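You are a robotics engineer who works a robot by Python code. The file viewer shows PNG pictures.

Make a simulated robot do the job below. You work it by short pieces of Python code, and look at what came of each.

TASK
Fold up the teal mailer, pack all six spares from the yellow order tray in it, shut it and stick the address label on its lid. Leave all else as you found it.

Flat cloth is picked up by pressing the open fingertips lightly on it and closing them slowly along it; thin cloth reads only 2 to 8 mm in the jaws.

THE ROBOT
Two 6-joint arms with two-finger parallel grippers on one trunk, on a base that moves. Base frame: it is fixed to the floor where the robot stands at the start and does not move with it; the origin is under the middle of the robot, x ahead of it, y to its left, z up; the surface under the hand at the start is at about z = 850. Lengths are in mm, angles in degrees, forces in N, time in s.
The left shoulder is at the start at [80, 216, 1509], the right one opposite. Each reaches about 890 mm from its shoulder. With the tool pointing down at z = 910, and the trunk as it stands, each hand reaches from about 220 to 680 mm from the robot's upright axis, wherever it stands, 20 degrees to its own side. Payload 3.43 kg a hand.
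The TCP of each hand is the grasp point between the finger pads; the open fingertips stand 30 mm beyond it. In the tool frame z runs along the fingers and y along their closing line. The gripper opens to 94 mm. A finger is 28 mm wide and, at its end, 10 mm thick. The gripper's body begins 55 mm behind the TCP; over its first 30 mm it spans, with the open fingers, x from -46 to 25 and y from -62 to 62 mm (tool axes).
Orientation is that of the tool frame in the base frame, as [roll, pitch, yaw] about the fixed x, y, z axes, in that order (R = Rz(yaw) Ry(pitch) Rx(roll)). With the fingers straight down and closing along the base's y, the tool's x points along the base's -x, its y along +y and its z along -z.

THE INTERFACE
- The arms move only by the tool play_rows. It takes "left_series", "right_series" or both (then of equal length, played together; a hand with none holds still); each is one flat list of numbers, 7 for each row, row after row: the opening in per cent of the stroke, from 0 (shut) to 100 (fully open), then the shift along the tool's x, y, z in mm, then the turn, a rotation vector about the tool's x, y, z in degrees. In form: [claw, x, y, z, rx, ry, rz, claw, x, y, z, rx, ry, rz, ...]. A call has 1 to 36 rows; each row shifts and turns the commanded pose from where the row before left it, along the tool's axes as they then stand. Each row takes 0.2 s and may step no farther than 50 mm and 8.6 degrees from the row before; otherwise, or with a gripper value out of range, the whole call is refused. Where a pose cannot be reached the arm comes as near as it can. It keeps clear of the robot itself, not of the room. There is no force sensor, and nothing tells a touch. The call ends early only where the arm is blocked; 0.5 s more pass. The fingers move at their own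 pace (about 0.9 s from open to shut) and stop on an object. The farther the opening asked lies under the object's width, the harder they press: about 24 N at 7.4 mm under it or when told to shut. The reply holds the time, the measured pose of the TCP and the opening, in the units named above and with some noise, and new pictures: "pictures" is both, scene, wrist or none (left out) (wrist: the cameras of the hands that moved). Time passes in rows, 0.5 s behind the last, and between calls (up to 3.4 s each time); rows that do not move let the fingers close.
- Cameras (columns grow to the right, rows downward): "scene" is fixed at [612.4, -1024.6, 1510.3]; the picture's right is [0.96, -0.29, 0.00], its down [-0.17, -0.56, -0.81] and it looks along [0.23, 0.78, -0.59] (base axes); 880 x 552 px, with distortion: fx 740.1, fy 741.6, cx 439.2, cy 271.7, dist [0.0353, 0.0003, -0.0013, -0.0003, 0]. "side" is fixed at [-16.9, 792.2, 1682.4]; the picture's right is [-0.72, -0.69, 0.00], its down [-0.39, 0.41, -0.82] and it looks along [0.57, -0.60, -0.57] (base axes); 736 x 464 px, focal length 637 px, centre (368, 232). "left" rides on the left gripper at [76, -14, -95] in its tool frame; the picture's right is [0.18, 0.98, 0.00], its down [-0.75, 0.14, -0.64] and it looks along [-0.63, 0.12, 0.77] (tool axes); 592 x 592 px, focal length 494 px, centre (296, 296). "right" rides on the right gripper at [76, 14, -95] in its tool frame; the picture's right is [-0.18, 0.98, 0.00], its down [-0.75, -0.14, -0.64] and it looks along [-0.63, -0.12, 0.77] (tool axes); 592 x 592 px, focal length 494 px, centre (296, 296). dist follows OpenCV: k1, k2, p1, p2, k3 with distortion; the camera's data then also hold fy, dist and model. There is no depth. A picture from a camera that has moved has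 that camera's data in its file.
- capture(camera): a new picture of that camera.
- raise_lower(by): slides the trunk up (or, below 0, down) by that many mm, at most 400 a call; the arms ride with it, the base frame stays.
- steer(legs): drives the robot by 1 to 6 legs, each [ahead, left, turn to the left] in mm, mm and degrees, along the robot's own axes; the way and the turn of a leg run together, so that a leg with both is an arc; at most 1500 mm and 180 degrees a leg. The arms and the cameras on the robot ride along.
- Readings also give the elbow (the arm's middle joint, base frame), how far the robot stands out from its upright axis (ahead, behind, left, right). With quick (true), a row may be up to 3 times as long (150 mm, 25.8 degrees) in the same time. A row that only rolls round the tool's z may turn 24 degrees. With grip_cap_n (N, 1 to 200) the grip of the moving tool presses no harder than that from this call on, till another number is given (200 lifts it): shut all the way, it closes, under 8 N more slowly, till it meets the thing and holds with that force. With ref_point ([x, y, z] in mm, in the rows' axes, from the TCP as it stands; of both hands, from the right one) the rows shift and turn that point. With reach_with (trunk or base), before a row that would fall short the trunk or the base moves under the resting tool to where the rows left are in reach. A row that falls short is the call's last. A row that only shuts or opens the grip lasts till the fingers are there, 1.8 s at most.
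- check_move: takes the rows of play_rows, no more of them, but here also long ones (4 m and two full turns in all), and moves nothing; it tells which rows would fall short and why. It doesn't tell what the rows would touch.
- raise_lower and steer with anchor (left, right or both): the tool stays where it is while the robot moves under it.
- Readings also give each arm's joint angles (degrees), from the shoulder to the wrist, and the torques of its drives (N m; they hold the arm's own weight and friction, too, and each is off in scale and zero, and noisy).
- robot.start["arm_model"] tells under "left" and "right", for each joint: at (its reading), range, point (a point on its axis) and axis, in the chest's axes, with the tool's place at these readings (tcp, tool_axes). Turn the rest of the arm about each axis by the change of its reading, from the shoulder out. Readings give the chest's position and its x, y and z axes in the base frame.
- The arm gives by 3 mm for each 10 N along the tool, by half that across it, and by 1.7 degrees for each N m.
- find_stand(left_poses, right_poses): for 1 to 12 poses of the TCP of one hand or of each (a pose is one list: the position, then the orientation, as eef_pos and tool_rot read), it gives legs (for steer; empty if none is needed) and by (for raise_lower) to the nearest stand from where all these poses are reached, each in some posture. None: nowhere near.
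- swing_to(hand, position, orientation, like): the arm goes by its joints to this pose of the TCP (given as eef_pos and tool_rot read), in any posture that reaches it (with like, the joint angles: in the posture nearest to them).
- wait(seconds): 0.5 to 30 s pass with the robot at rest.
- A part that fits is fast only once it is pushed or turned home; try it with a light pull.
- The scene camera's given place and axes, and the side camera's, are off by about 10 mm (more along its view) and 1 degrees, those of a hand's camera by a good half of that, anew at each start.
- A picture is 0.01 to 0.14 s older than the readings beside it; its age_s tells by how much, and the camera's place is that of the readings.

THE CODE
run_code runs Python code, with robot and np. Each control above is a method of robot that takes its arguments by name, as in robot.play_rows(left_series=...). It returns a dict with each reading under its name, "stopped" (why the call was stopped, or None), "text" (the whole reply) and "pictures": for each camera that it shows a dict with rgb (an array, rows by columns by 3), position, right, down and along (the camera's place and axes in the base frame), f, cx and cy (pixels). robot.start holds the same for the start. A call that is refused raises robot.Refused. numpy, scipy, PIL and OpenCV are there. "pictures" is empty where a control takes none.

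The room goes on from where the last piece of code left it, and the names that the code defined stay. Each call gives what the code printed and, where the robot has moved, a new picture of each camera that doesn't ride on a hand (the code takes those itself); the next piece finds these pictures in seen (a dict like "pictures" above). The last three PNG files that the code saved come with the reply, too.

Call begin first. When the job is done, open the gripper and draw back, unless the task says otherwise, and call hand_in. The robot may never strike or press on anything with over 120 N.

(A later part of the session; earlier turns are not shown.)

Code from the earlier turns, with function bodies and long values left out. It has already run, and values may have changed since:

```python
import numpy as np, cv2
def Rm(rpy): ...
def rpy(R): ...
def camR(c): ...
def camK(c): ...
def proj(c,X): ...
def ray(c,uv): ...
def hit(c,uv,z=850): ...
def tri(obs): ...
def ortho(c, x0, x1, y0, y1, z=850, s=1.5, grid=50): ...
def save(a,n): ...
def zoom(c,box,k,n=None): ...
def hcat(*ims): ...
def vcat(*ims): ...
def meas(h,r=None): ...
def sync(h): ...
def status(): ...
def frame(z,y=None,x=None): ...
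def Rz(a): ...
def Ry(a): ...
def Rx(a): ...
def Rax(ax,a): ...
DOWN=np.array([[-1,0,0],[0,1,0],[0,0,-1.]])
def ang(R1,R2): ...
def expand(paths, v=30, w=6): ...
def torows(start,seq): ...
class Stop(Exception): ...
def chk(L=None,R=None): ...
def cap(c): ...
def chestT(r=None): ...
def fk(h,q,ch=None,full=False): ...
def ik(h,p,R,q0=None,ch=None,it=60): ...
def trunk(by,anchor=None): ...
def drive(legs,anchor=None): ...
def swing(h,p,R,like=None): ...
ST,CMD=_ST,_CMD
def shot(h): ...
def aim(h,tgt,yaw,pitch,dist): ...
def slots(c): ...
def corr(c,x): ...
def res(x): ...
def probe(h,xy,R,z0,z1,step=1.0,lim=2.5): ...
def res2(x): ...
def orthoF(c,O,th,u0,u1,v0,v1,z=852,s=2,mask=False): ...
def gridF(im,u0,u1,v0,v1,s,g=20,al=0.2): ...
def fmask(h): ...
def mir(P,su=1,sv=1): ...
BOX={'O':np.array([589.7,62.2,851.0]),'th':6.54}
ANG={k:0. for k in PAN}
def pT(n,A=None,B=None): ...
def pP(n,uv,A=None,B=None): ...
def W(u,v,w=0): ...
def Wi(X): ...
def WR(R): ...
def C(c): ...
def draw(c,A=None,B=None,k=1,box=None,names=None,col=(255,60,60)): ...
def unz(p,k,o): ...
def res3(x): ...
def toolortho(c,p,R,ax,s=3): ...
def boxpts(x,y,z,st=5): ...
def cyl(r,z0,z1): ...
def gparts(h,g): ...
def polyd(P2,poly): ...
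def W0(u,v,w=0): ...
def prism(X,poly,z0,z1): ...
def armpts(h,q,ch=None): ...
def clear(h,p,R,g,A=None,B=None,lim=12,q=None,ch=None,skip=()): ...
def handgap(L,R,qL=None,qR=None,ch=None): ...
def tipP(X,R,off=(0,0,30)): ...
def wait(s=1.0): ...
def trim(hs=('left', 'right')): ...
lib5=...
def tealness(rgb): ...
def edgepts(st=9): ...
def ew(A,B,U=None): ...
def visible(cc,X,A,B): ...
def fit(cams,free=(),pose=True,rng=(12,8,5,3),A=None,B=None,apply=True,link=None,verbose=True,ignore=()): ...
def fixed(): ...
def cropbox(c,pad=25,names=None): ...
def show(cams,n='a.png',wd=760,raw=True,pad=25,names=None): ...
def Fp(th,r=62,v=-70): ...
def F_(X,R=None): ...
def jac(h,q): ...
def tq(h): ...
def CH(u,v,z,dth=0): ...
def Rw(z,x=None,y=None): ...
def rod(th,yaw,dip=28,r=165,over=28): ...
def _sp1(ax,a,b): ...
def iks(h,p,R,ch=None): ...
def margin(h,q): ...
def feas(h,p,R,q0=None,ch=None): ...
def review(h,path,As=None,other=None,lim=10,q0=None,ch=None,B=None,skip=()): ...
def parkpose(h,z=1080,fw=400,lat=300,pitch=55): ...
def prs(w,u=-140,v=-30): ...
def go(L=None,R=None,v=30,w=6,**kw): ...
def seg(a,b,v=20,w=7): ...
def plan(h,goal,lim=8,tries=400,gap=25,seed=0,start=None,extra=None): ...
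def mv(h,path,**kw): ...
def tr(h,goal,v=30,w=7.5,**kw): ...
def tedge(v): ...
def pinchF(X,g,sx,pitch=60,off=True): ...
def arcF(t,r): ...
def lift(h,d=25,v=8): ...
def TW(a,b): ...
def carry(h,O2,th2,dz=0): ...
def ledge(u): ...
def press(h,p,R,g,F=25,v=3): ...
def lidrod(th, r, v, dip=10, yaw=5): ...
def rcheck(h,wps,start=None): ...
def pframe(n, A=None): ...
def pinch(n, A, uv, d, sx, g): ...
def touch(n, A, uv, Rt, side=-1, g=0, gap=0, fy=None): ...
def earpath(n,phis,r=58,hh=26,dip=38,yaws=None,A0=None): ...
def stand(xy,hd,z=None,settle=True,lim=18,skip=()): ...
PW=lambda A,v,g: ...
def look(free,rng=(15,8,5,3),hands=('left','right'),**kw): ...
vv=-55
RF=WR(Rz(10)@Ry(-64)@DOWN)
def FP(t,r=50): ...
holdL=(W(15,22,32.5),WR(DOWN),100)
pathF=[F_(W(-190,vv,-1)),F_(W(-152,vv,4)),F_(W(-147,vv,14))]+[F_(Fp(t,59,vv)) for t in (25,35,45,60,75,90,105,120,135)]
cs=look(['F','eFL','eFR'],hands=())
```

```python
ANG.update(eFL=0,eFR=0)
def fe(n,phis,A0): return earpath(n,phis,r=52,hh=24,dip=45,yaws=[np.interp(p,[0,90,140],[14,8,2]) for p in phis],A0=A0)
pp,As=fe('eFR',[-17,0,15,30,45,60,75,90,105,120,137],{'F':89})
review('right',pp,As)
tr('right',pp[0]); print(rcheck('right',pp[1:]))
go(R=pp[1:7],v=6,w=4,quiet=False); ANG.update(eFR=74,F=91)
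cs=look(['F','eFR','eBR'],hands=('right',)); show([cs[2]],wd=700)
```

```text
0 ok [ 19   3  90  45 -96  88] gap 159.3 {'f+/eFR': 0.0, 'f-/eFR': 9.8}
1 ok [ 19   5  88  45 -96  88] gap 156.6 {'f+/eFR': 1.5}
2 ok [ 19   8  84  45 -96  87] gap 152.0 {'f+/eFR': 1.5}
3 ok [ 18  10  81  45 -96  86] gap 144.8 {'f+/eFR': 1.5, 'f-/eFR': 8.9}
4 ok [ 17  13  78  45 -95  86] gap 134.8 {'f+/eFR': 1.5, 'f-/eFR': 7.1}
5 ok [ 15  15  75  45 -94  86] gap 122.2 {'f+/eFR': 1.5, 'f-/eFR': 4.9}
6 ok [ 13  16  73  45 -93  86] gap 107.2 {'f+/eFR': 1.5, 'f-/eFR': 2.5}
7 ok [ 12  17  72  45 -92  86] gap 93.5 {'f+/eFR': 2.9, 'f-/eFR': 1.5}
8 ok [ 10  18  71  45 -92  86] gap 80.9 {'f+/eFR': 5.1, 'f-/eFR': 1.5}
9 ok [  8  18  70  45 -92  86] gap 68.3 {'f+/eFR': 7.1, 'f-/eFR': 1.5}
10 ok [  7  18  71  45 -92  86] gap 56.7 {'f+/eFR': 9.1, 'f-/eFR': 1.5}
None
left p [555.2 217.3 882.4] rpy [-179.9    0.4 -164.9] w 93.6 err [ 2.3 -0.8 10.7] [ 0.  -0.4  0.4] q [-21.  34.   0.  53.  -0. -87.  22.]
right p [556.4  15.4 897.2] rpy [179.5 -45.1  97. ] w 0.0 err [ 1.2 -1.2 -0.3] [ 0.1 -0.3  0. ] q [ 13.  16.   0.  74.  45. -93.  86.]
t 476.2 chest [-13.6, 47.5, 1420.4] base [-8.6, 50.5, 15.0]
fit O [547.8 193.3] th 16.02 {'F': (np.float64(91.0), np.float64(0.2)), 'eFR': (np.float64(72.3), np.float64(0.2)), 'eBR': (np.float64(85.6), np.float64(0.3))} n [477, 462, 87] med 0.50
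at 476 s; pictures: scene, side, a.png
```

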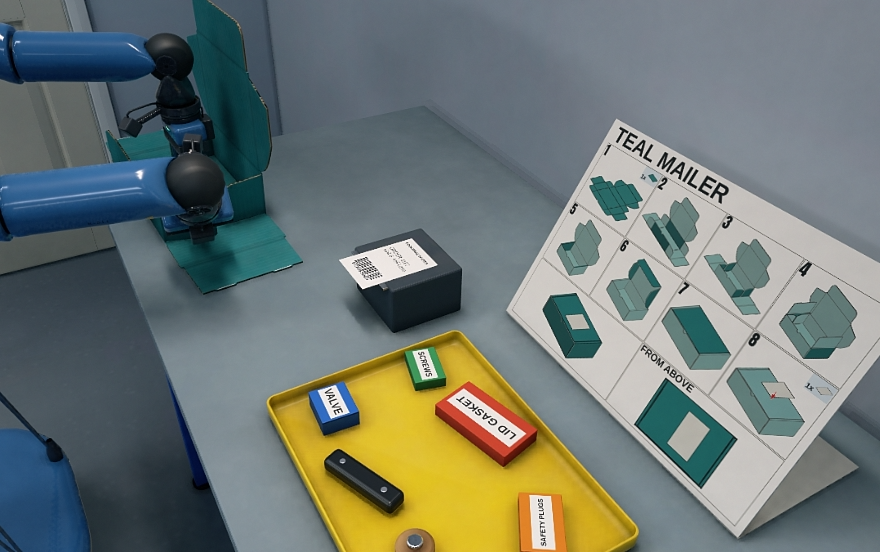

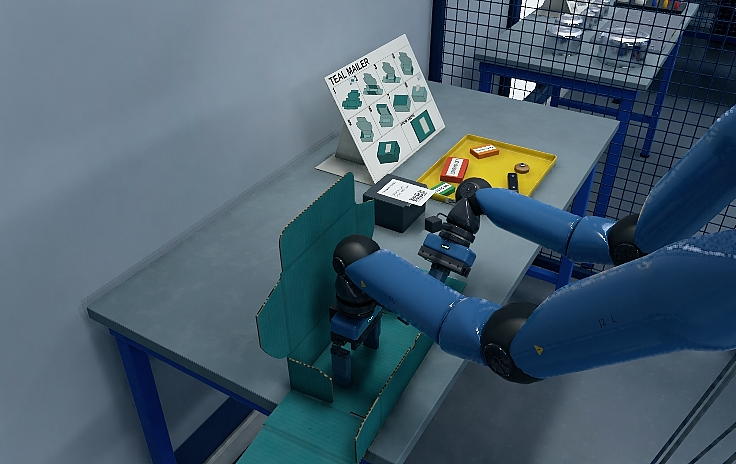

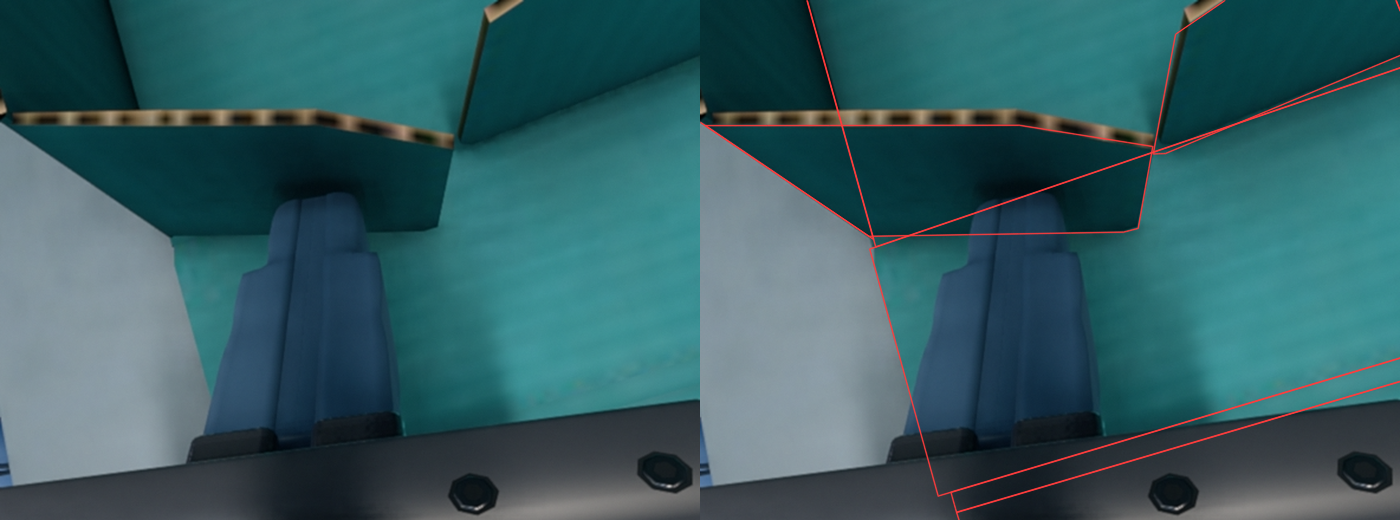

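```python
ANG['eBR']=88
pp,As=fe('eFR',[85,95,105,120,130,137,128,115,100,85,70,58],{'F':90})
go(R=pp[:6],v=6,w=4); c1=shot('right'); go(R=pp[6:],v=8,w=4); ANG.update(eFR=89,F=89)
c2=shot('right')
tr('right',(W(-85,-150,125),WR(Ry(-22)@DOWN),100)); go(R=[(None,None)])
cs=look(['F','eFR','eBR','B'],hands=('right',),rng=(8,5,3)); save(vcat(hcat(c1['rgb'][:440],c2['rgb'][:440]),hcat(cs[2]['rgb'][:440],draw(cs[2])[:440])),'a.png')
```

```text
fit O [547.7 193.3] th 16.13 {'F': (np.float64(86.1), np.float64(0.2)), 'eFR': (np.float64(87.2), np.float64(0.2)), 'eBR': (np.float64(87.4), np.float64(0.2)), 'B': (np.float64(88.7), np.float64(0.1))} n [536, 463, 128] med 0.49
at 486 s; pictures: scene, side, a.png
```

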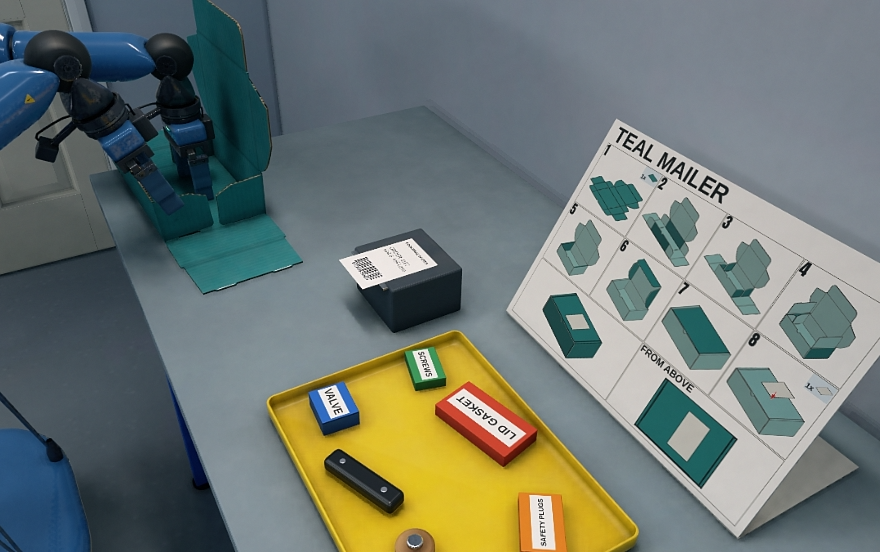

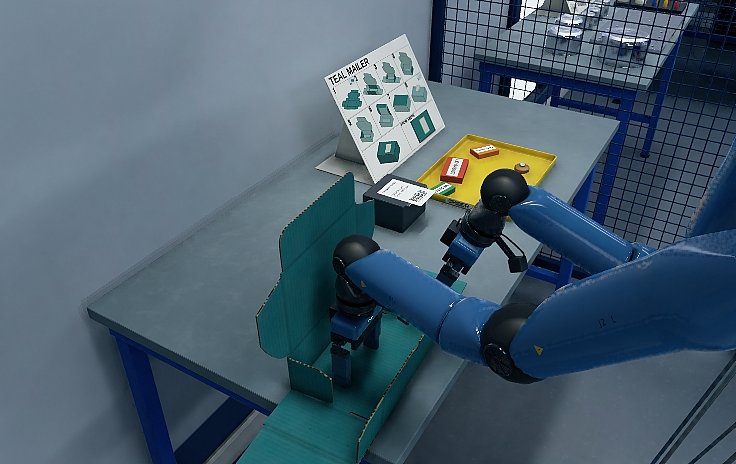

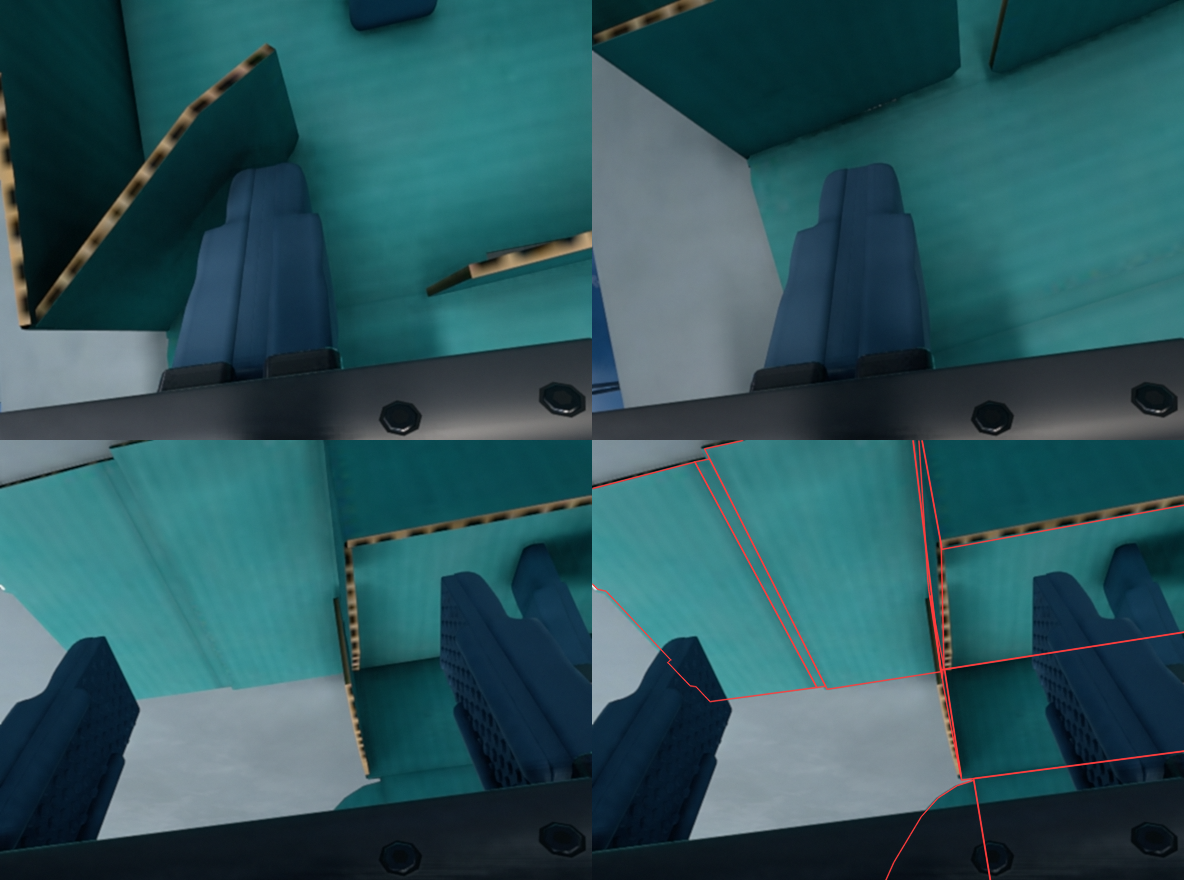

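```python
ANG.update(eFR=89,eBR=86.5,F=86.5)
lift('left',14,v=4); go(L=[(W(0,30,120),None)],v=15); 
pp,As=fe('eFL',[-17,0,15,30,45,60,75,90,105,120,137],{'F':88})
tr('left',(pp[0][0]+[0,0,10],pp[0][1],0)); go(L=[pp[0]])
holdR=(W(15,-22,32.5),WR(DOWN),100)
press('right',*holdR,F=36)
cs=look(['F','B','eFL'],hands=('left',),rng=(8,5,3))
pp,As=fe('eFL',[-17,0,15,30,45,60,75,90,105,120,137],{'F':88})
review('left',pp,As); print(rcheck('left',pp))
go(L=pp[:7],v=6,w=4,quiet=False); ANG.update(eFL=74,F=91)
cs=look(['F','eFL'],hands=('left',)); show([cs[2]],wd=700)
```

```text
hold right [ 1.7 -0.1 11.1]
fit O [547.2 191.7] th 15.93 {'F': (np.float64(84.4), np.float64(0.2)), 'B': (np.float64(88.6), np.float64(0.1)), 'eFL': (np.float64(-0.7), np.float64(0.3))} n [585, 564, 29] med 0.47
0 ok [ 18   0  93  45 -94  91] gap 158.9 {'f+/eFL': 9.0, 'f-/eFL': 0.0}
1 ok [ 18   3  91  45 -94  90] gap 156.1 {'f-/eFL': 1.5}
2 ok [ 18   5  88  45 -95  89] gap 151.2 {'f-/eFL': 1.5}
3 ok [ 17   8  85  45 -95  89] gap 143.7 {'f+/eFL': 8.9, 'f-/eFL': 1.5}
4 ok [ 16  10  82  45 -94  89] gap 133.5 {'f+/eFL': 7.1, 'f-/eFL': 1.5}
5 ok [ 14  12  79  45 -93  89] gap 120.6 {'f+/eFL': 4.9, 'f-/eFL': 1.5}
6 ok [ 12  14  77  45 -92  89] gap 105.5 {'f+/eFL': 2.5, 'f-/eFL': 1.5}
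7 ok [ 11  15  76  45 -91  89] gap 91.6 {'f+/eFL': 1.5, 'f-/eFL': 2.9}
8 ok [  9  16  74  45 -91  89] gap 78.9 {'f+/eFL': 1.5, 'f-/eFL': 5.1}
9 ok [  7  16  74  45 -91  89] gap 66.5 {'f+/eFL': 1.5, 'f-/eFL': 7.1}
10 ok [  5  16  74  45 -91  88] gap 55.5 {'f+/eFL': 1.5, 'f-/eFL': 9.1}
None
left p [460.5 344.1 897.4] rpy [-179.4  -45.3  -65.7] w 0.0 err [-1.  -1.4 -0.9] [-0.1 -0.5 -0.2] q [ 12.  14.   0.  77.  45. -92.  88.]
right p [570.  176.3 882.8] rpy [-179.9    0.3 -163.9] w 94.1 err [ 1.8 -0.  11.1] [-0.  -0.3 -0. ] q [-20.  34.   0.  53.  -0. -87.  19.]
t 505.5 chest [-12.8, 47.2, 1419.6] base [-8.6, 50.5, 15.0]
fit O [546.6 192.4] th 15.60 {'F': (np.float64(91.2), np.float64(0.2)), 'eFL': (np.float64(73.5), np.float64(0.2))} n [541, 521, 52] med 0.52
at 505 s; pictures: scene, side, a.png
```

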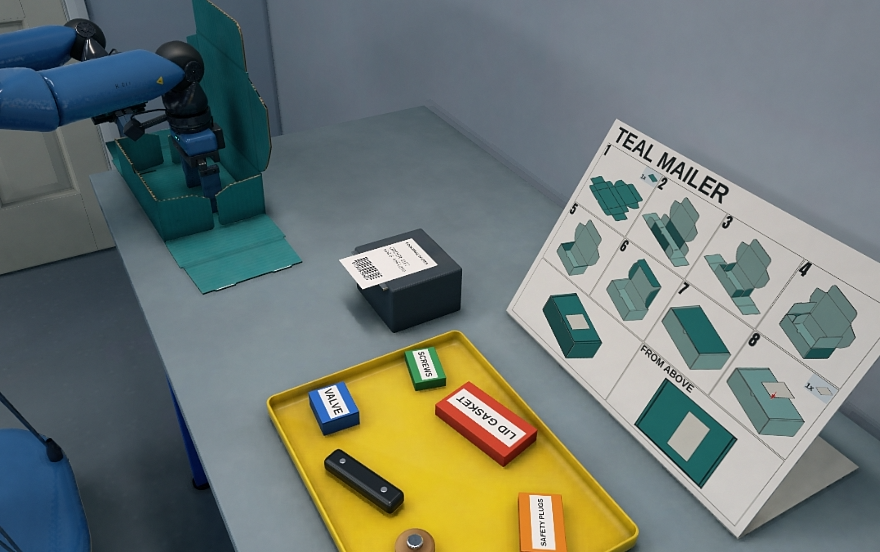

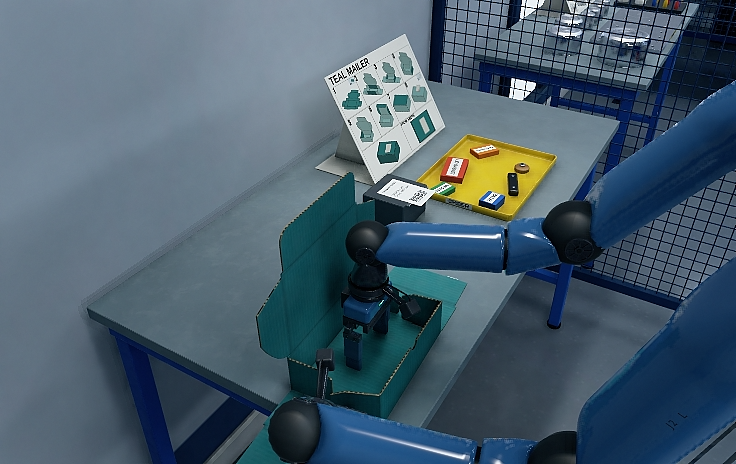

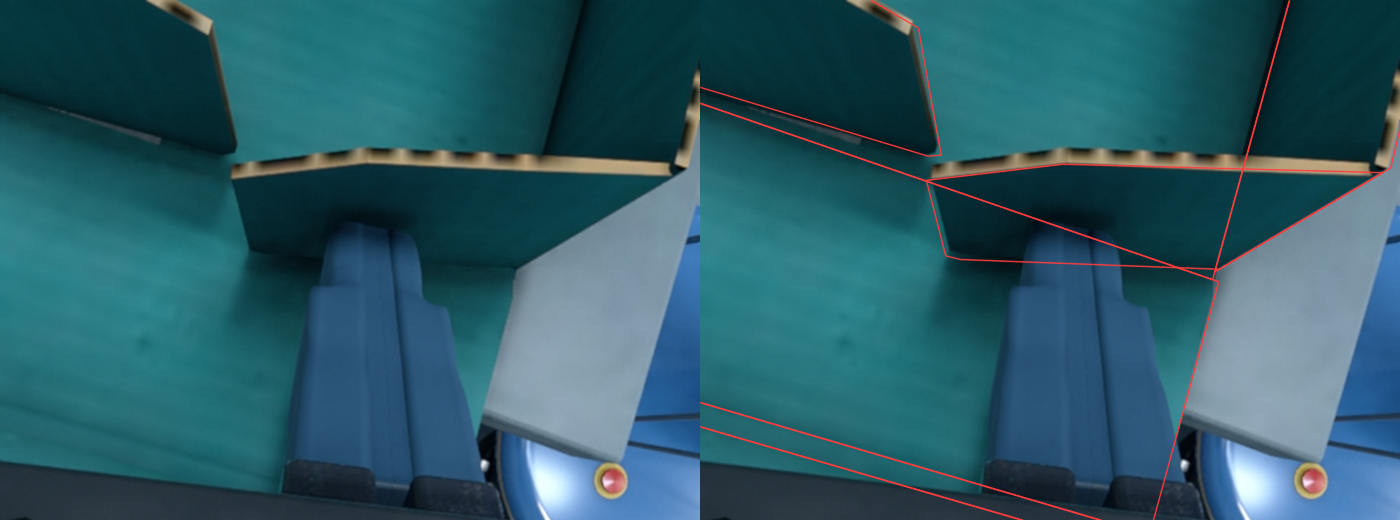

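```python
pp,As=fe('eFL',[85,95,105,120,130,137,128,115,100,85,70,58],{'F':90})
go(L=pp[:6],v=6,w=4); c1=shot('left'); go(L=pp[6:],v=8,w=4); ANG.update(eFL=89,F=88)
c2=shot('left')
tr('left',(W(-85,150,125),WR(Ry(-22)@DOWN),100)); go(L=[(None,None)])
cs=look(['F','eFL','eBL','B','oL'],hands=('left',),rng=(8,5,3)); save(vcat(hcat(c1['rgb'][:440],c2['rgb'][:440]),hcat(cs[2]['rgb'][:440],draw(cs[2])[:440])),'a.png')
print(ledge(-80),ledge(80))
```

```text
fit O [547.7 193.6] th 15.96 {'F': (np.float64(84.7), np.float64(0.2)), 'eFL': (np.float64(88.2), np.float64(0.3)), 'eBL': (np.float64(92.0), np.float64(0.3)), 'B': (np.float64(88.8), np.float64(0.1)), 'oL': (np.float64(0.2), np.float64(0.1))} n [563, 519, 118] med 0.46
165.03800245422784 156.17199886730705
at 515 s; pictures: scene, side, a.png
```

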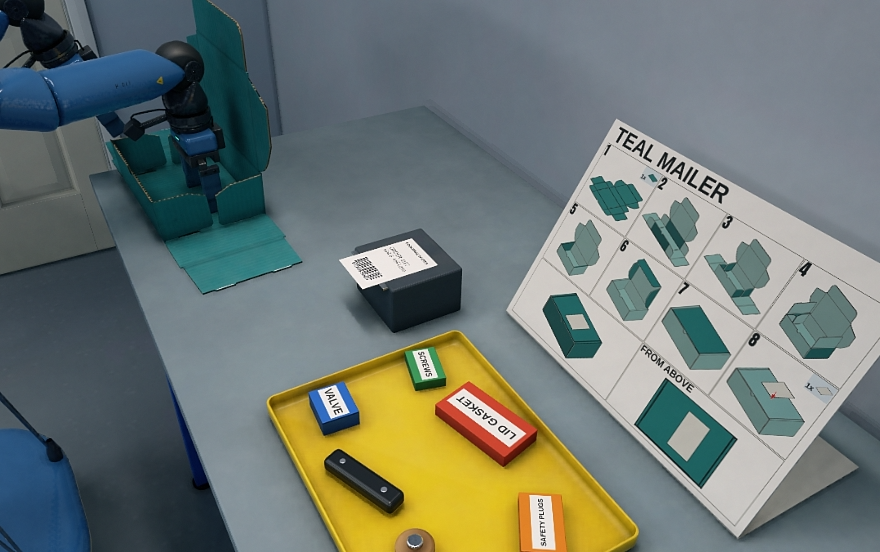

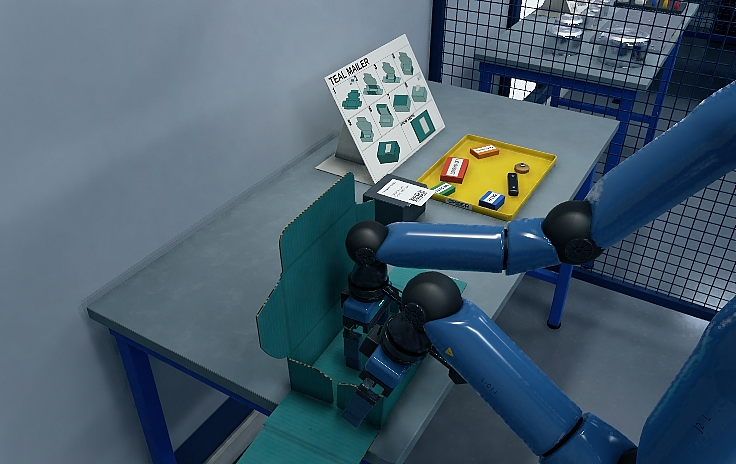

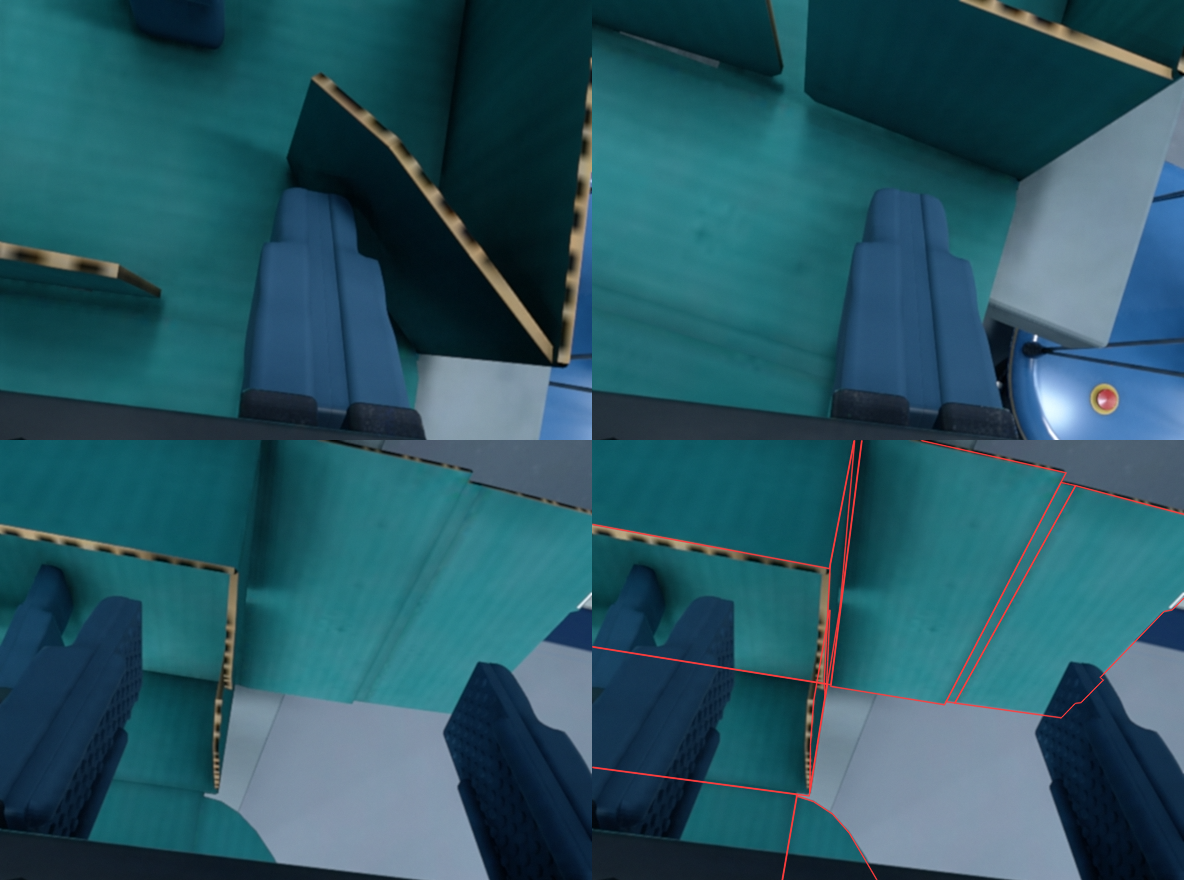

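```python
ANG.update(F=85.5,eFL=89,eBL=92.5,oL=0)
def sidepose(sv,A,dip,gap,yaw=0,u=-4):
    # A: (v,w) of the lower/outer finger's inner tip edge; gap in mm
    d=np.radians(dip); z=np.array([0,-sv*np.cos(d),-np.sin(d)]); R=frame(z,x=(-1,0,0)); R=Rz(sv*yaw)@R
    n=Rz(sv*yaw)@np.array([0,-sv*np.sin(d),np.cos(d)])
    tip=np.array([u,sv*A[0],A[1]])+n*gap/2
    R=WR(R); return (tipP(W(*tip),R),R,gap/0.94)
def stageI(sv,th,dip,gap,yaw,r=135):
    t=np.radians(th); d=np.radians(dip)
    U=np.array([127.5+r*np.cos(t)+1.5*np.sin(t),1.5+r*np.sin(t)-1.5*np.cos(t)])+[14*np.sin(np.radians(yaw))*np.sin(t)**2,0]
    return sidepose(sv,U-(gap+10)*np.array([-np.sin(d),np.cos(d)]),dip,gap,yaw)
def sideA(s_,o,psi): return {'o'+s_:o,'s'+s_:psi/2,'i'+s_:psi/2}
P1=[(-7,15,60,35,185),(-7,15,60,35,138),(10,15,60,32,136),(25,15,60,28,135),(45,15,60,20,135),(60,15,60,12,135),(75,15,60,5,135),(88,15,60,0,135)]
P2=[((138,66),15,60),((130,64),18,60),((130,63),32,58),((130,62),46,56),((130,61),60,54),((130,60),75,51),((130,58),90,48)]
P3=[((130,45),90,47),((130,30),90,46),((130,14),90,44)]
pathS=[stageI(1,*a) for a in P1]+[sidepose(1,*a) for a in P2+P3]
AsS=[sideA('L',max(0,a[0]),0) for a in P1]+[sideA('L',90,p) for p in (9,22,39,57,75,95,119,131,141,150)]
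holdR=(W(12,-48,32.5),WR(DOWN),100)
ch=CH(-480,110,1365,-5)
review('left',pathS,AsS,other=holdR,ch=ch,lim=6); review('right',[holdR],[sideA('L',90,90)],other=pathS[-1],ch=ch,lim=20)
```

```text
0 ok [ 42   0  68  75 -86 -22] gap 298.4 {}
1 ok [ 35  -5  74  78 -80 -19] gap 251.5 {'f-/iL': 5.6}
2 ok [ 34  -6  84  76 -84 -12] gap 244.6 {'f-/iL': 0.0}
3 ok [ 33  -6  90  75 -88  -6] gap 234.3 {'f-/iL': 0.1}
4 ok [ 29  -4  95  75 -94   0] gap 208.9 {'f-/iL': 0.6}
5 ok [ 24  -1  95  75 -98   3] gap 183.3 {'f-/iL': 1.2}
6 ok [ 18   2  95  76 -99   4] gap 154.1 {'f-/iL': 1.5}
7 ok [  13    4   93   76 -100    5] gap 125.4 {'f-/iL': 1.5}
8 ok [ 11   4  93  76 -97   5] gap 111.4 {'f-/iL': 0.5}
9 ok [  9   4  95  73 -96   7] gap 99.7 {'f+/eFL': 3.6, 'f+/oL': 2.5, 'f-/iL': 0.1}
10 ok [  4   4 103  59 -98  15] gap 83.0 {'f+/eFL': 3.6, 'f+/oL': 2.5, 'f-/iL': 0.1}
11 ok [  -2    6  107   45 -102   21] gap 69.2 {'f+/eFL': 3.6, 'f+/oL': 2.5, 'f-/iL': 0.2}
12 ok [  -9    9  109   31 -107   26] gap 60.6 {'f+/eFL': 3.6, 'f+/oL': 2.5, 'f-/iL': 0.0}
13 ok [ -17   12  107   15 -113   29] gap 57.4 {'f+/eFL': 3.6, 'f+/oL': 2.5, 'f-/iL': 0.1}
14 NO [ -24   16  102    0 -118   29] gap 54.0 {'f+/eFL': 3.6, 'f+/oL': 2.5, 'f+/sL': 2.5, 'f-/iL': 0.3}
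15 NO [ -24   15  101    0 -116   29] gap 54.5 {'f+/eFL': 3.6, 'f+/oL': 2.5, 'f+/sL': 2.5, 'f-/iL': 0.3}
16 ok [ -24   14   99    0 -113   29] gap 47.9 {'f+/eFL': 3.6, 'f+/oL': 2.5, 'f+/sL': 2.5, 'f-/iL': 0.7}
17 ok [ -24   14   97    0 -111   29] gap 46.0 {'f+/eFL': 3.6, 'f+/oL': 2.5, 'f+/sL': 2.8, 'f-/iL': 0.6}
0 ok [ -13   14   94    0 -108    8] gap 46.0 {'f+/base': 1.0, 'f+/table': 2.5, 'f-/base': 1.0, 'f-/eFR': 17.7, 'f-/eBR': 18.8, 'f-/table': 2.5}
at 515 s; pictures: none, as the robot has not moved
```

```python
lift('right',14,v=4); go(R=[(W(-5,-30,125),None)],v=15); go(R=[(W(-110,-80,150),WR(Ry(-25)@DOWN))],L=[(W(-150,170,150),WR(Ry(-25)@DOWN))])
stand(W(-485,105),BOX['th']-5,1400)
cs=look(['F','B'],hands=('left','right'),rng=(6,4,3))
holdR=(W(12,-48,32.5),WR(DOWN),100)
press('right',*holdR,F=36)
pathS=[stageI(1,*a) for a in P1]+[sidepose(1,*a) for a in P2+P3]
review('left',pathS,AsS,lim=3)
tr('left',pathS[0]); print(rcheck('left',pathS[1:9])); status()
```

```text
trim left [ 0.5 -0.7  0.3] [-0.  0. -0.] sd [0.4 0.9 0.5]
trim right [ 0.8 -1.3 -0.1] [-0. -0. -0.] sd [1.  0.6 0.8]
stand [54.3, 158.0, 10.7] [51.2, 159.0, 1402.6]
fit O [547.4 194.3] th 15.93 {'F': (np.float64(84.7), np.float64(0.3)), 'B': (np.float64(89.0), np.float64(0.1))} n [584, 537, 67, 116] med 0.50
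hold right [-1.2  1.4 11.3]
0 ok [ 42   6  52  76 -84 -31] gap 296.7 {}
1 ok [ 35   1  60  79 -79 -27] gap 249.7 {}
2 ok [ 35  -2  71  76 -83 -19] gap 244.3 {'f-/iL': 0.0}
3 ok [ 34  -2  79  75 -87 -13] gap 233.7 {'f-/iL': 0.1}
4 ok [ 29  -1  85  75 -92  -7] gap 209.0 {'f-/iL': 0.6}
5 ok [ 25   1  86  74 -97  -5] gap 184.7 {'f-/iL': 1.2}
6 ok [ 19   4  85  75 -98  -3] gap 156.7 {'f-/iL': 1.5}
7 ok [ 14   6  84  75 -99  -2] gap 128.4 {'f-/iL': 1.5}
8 ok [ 12   6  84  75 -97  -2] gap 114.4 {'f-/iL': 0.5}
9 ok [ 10   5  86  72 -95   0] gap 103.0 {'f+/oL': 2.5, 'f-/iL': 0.1}
10 ok [  6   5  95  58 -96   8] gap 86.5 {'f+/oL': 2.5, 'f-/iL': 0.1}
11 ok [  0   6 100  44 -98  15] gap 71.4 {'f+/oL': 2.5, 'f-/iL': 0.2}
12 ok [  -7    8  103   30 -102   21] gap 60.8 {'f+/oL': 2.5, 'f-/iL': 0.0}
13 ok [ -15   11  102   15 -107   25] gap 57.2 {'f+/oL': 2.5, 'f-/iL': 0.1}
14 ok [ -23   15   96    0 -111   28] gap 54.0 {'f+/oL': 2.5, 'f+/sL': 2.5, 'f-/iL': 0.3}
15 ok [ -23   14   95    0 -109   28] gap 55.0 {'f+/oL': 2.5, 'f+/sL': 2.5, 'f-/iL': 0.3}
16 ok [ -23   14   93    0 -107   28] gap 52.6 {'f+/oL': 2.5, 'f+/sL': 2.5, 'f-/iL': 0.7}
17 ok [ -22   13   90    0 -104   28] gap 47.4 {'f+/oL': 2.5, 'f+/sL': 2.8, 'f-/iL': 0.6}
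None
left p [436.4 521.7 797.2] rpy [-105.     0.  -129.3] w 60.0 err [-0.3 -1.4  0.6] [ 0.   0.  -0.2] q [ 43.   6.   0.  52.  76. -84. -31.]
right p [571. 153. 883.] rpy [ 180.     0.2 -163.8] w 93.7 err [-1.1  1.5 11.3] [ 0.1 -0.2  0.3] q [ -14.   14.    0.   87.    0. -101.    9.]
t 536.9 chest [47.9, 158.6, 1402.0] base [54.3, 158.0, 10.7]
at 537 s; pictures: scene, side
```

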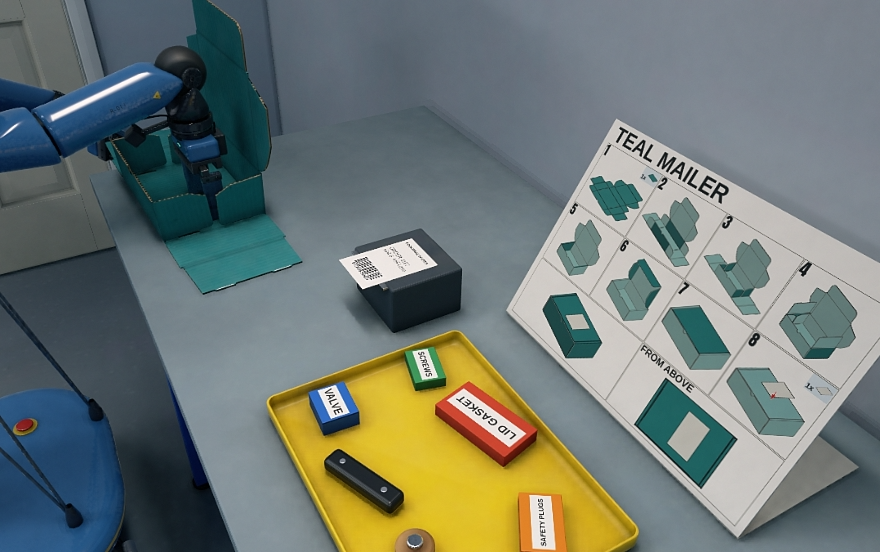

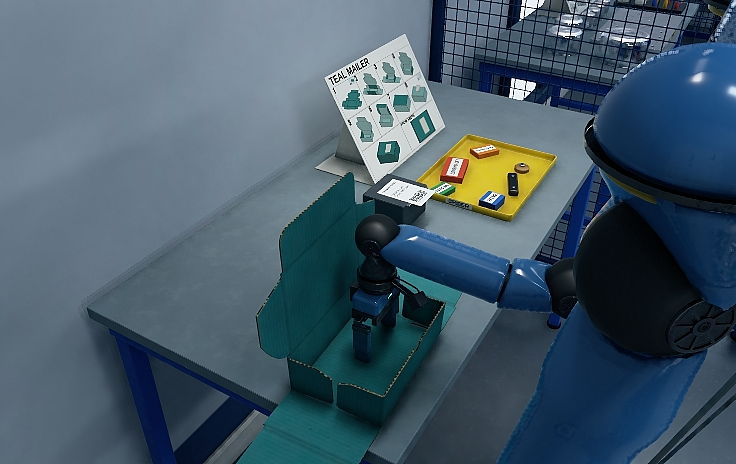

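```python
go(L=pathS[1:5]+[stageI(1,52,15,60,16)],v=8,w=4,quiet=False)
ANG.update(oL=46,sL=5,iL=5)
cs=look(['oL','sL','iL','F','B'],hands=('left',)); show(cs[1:],wd=640)
```

```text
left p [468.8 435.1 926.1] rpy [-105.1    0.2 -148.1] w 59.9 err [0.3 0.5 0. ] [ 0.2 -0.1 -0. ] q [ 28.   0.   0.  86.  74. -95.  -6.]
right p [571. 153. 883.] rpy [ 180.     0.2 -163.8] w 93.7 err [-1.1  1.5 11.3] [ 0.1 -0.2  0.3] q [ -15.   14.    0.   87.    0. -101.    9.]
t 542.5 chest [48.4, 158.8, 1402.1] base [54.3, 158.0, 10.7]
fit O [546.8 191.5] th 15.86 {'oL': (np.float64(45.8), np.float64(0.2)), 'sL': (np.float64(53.2), np.float64(4.8)), 'iL': (np.float64(-36.6), np.float64(5.0)), 'F': (np.float64(85.4), np.float64(0.4)), 'B': (np.float64(88.5), np.float64(0.1))} n [587, 524, 36] med 0.50
at 543 s; pictures: scene, side, a.png
```

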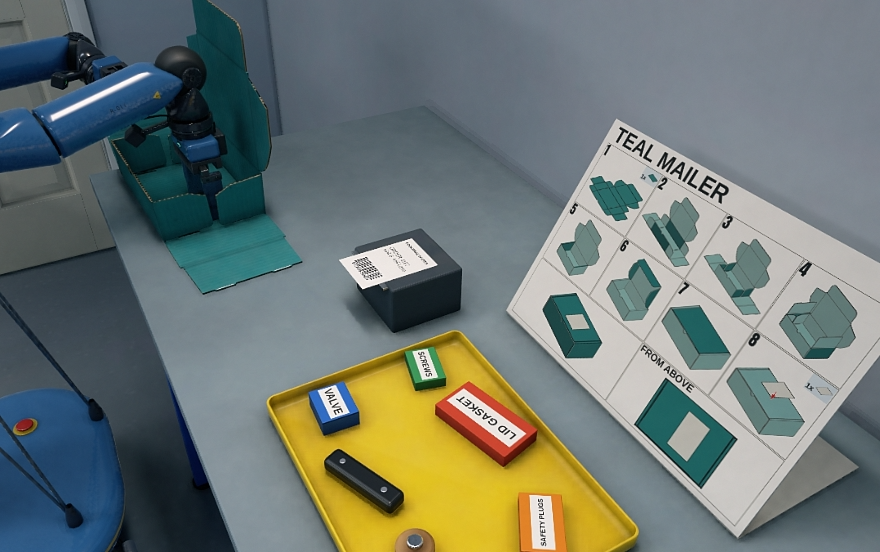

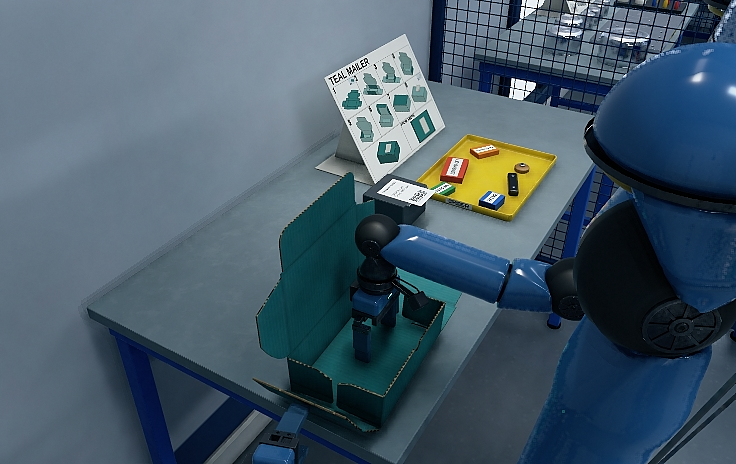

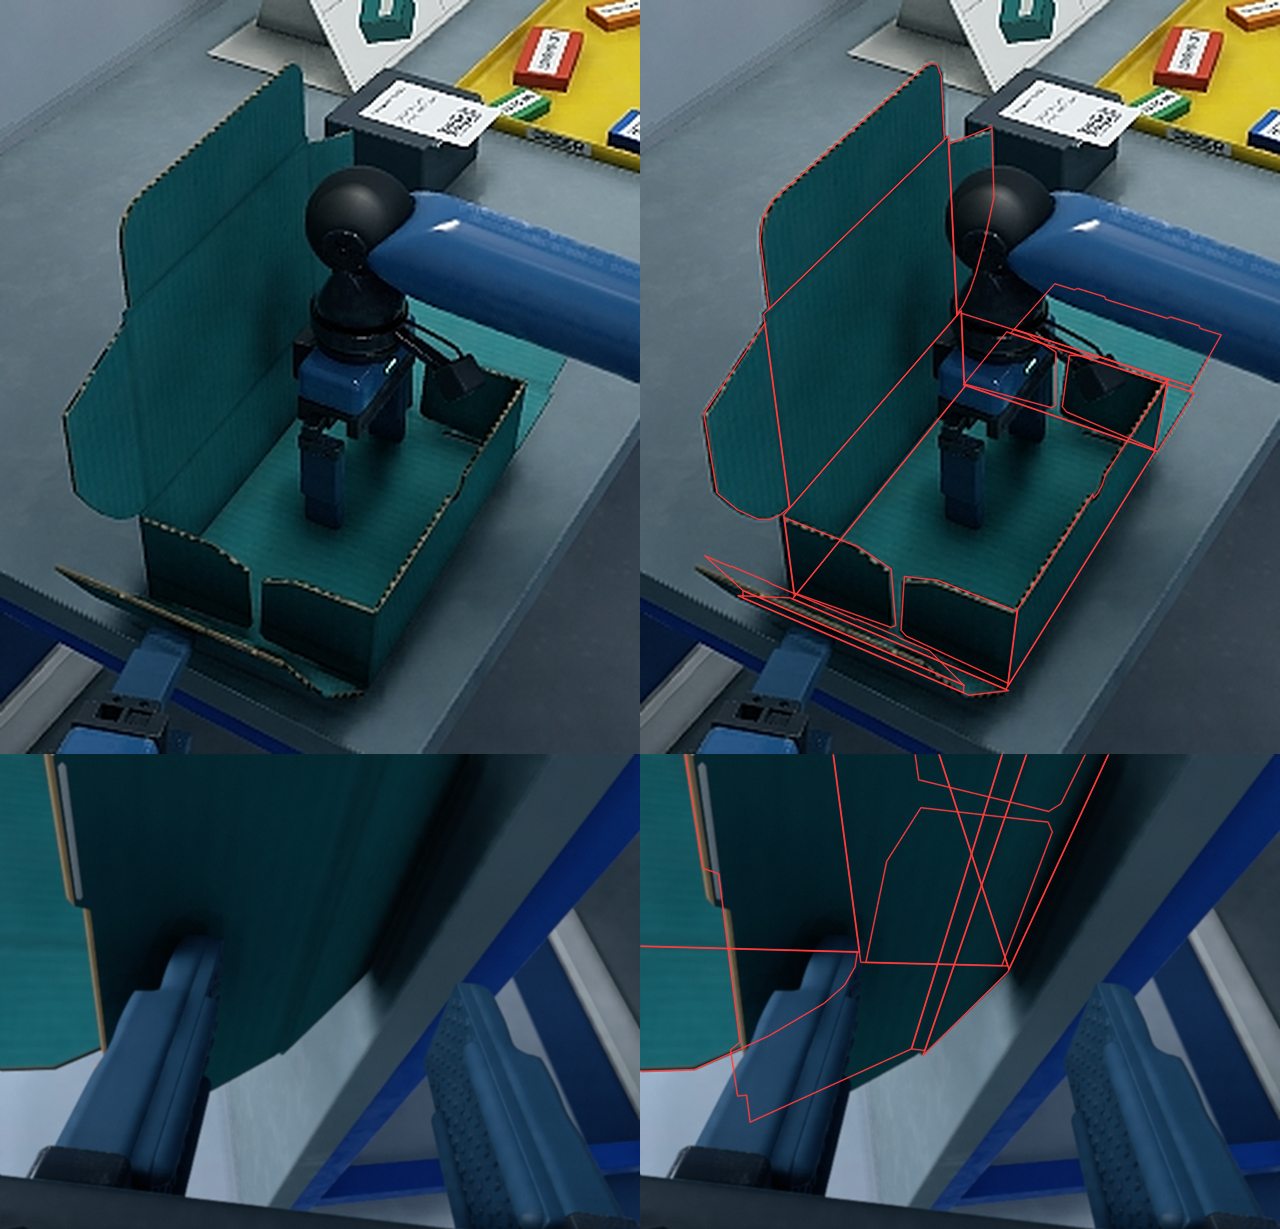

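```python
lib5=lib5.replace("for i,n in enumerate(free): A2[n]=A[n]+x[3+i]","for i,n in enumerate(free):\n            for m_ in n.split('+'): A2[m_]=A[m_]+x[3+i]").replace("{n:(round(A[n],1),round(sd[3+i],1)) for i,n in enumerate(free)}","{n:(round(float(A[n.split('+')[0]]),1),round(float(sd[3+i]),1)) for i,n in enumerate(free)}")
exec(lib5); open('lib5.py','w').write(lib5)
BOX['O'][:2]=[547.3,193.5]; BOX['th']=15.9
go(L=pathS[5:10],v=6,w=4,quiet=False)
ANG.update(oL=89,sL=11,iL=11)
cs=look(['oL','sL+iL','F','B'],hands=('left','right')); show(cs[1:],wd=560)
```

```text
left p [501.6 336.1 951.3] rpy [-108.     0.4 -164.5] w 60.1 err [-0.9 -0.7 -0.5] [ 0.1 -0.4 -0.4] q [ 10.   5.   0.  86.  72. -96.  -1.]
right p [571. 153. 883.] rpy [ 180.     0.2 -163.8] w 93.7 err [-1.1  1.5 11.3] [ 0.1 -0.2  0.3] q [ -14.   14.    0.   87.    0. -101.    9.]
t 547.1 chest [48.2, 159.1, 1402.1] base [54.3, 158.0, 10.7]
fit O [547.1 190.4] th 15.99 {'oL': (88.7, 0.3), 'sL+iL': (10.8, 0.2), 'F': (85.8, 0.3), 'B': (88.5, 0.1)} n [576, 474, 47, 8] med 0.51
at 547 s; pictures: scene, side, a.png
```

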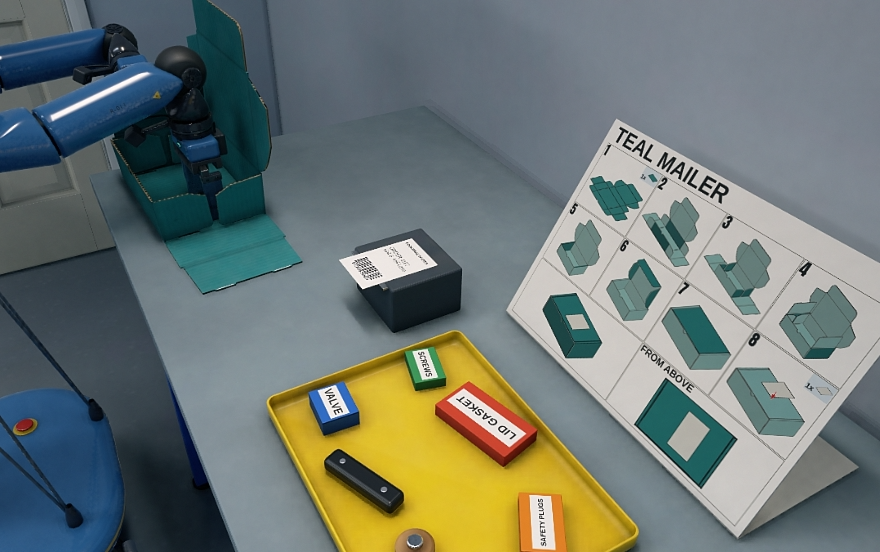

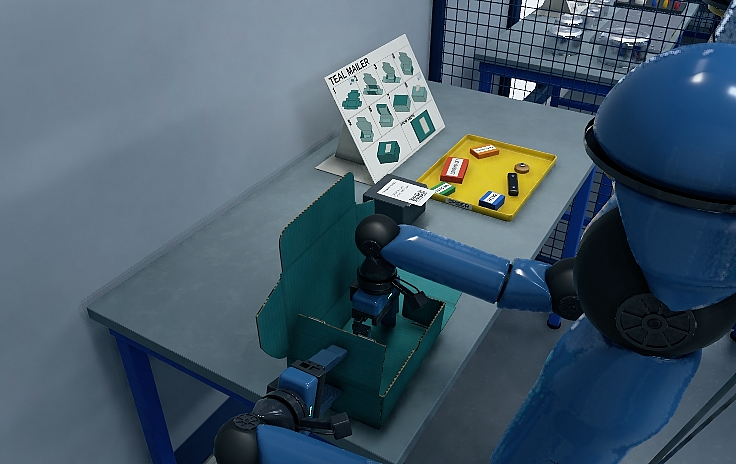

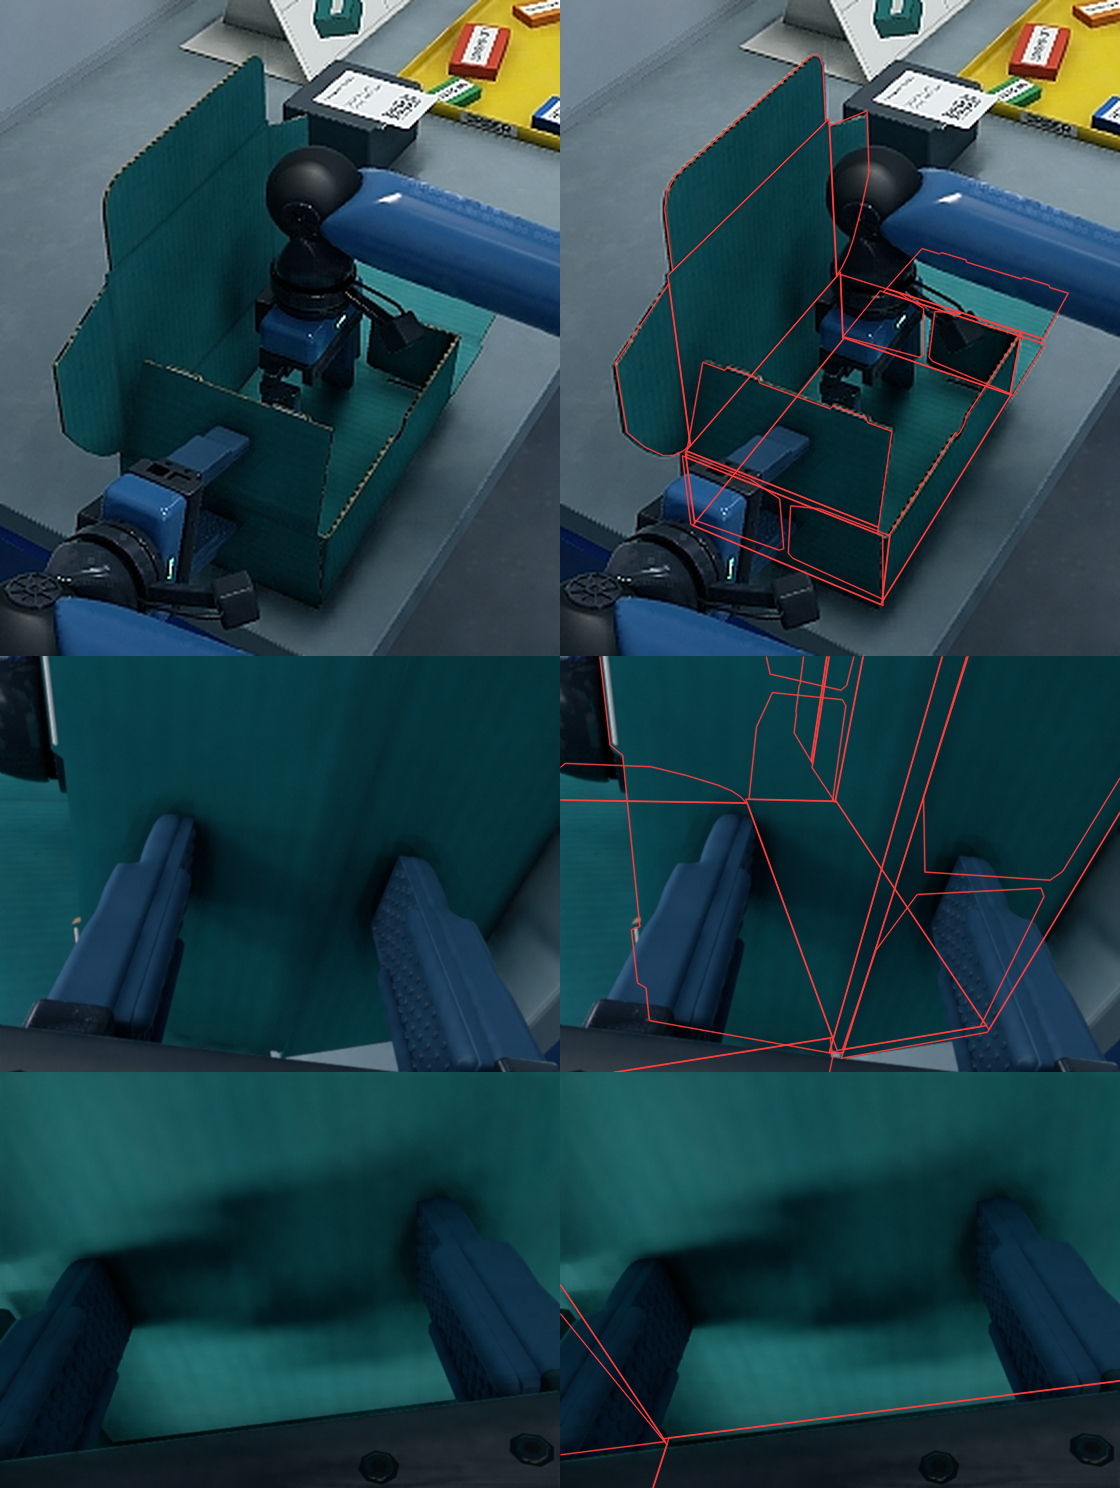

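```python
BOX['O'][:2]=[547.3,192.3]; BOX['th']=15.9
P2b=[((130,63),32,60),((130,62),46,56),((130,61),60,56),((130,60),75,52),((130,58),90,48)]
pp=[sidepose(1,*a) for a in P2b]; print(rcheck('left',pp))
go(L=pp,v=6,w=3,quiet=False)
ANG.update(oL=89,sL=60,iL=60)
cs=look(['oL','sL+iL','F','B'],hands=('left',)); show(cs[1:],wd=700)
```

```text
None
left p [514.  292.3 938.5] rpy [ 180.     0.3 -164. ] w 48.4 err [-0.4 -0.8  0.5] [ 0.1 -0.3  0.1] q [ -23.   14.    0.   97.    0. -112.   28.]
right p [571.1 153.1 883. ] rpy [ 180.     0.2 -163.8] w 93.7 err [-1.   1.6 11.3] [ 0.1 -0.2  0.3] q [ -15.   14.    0.   87.    0. -101.    9.]
t 552.5 chest [48.2, 158.6, 1402.1] base [54.3, 158.0, 10.7]
fit O [547.2 191.6] th 15.75 {'oL': (88.4, 0.3), 'sL+iL': (63.3, 0.4), 'F': (86.0, 0.3), 'B': (88.5, 0.1)} n [549, 414, 31] med 0.52
at 552 s; pictures: scene, side, a.png
```

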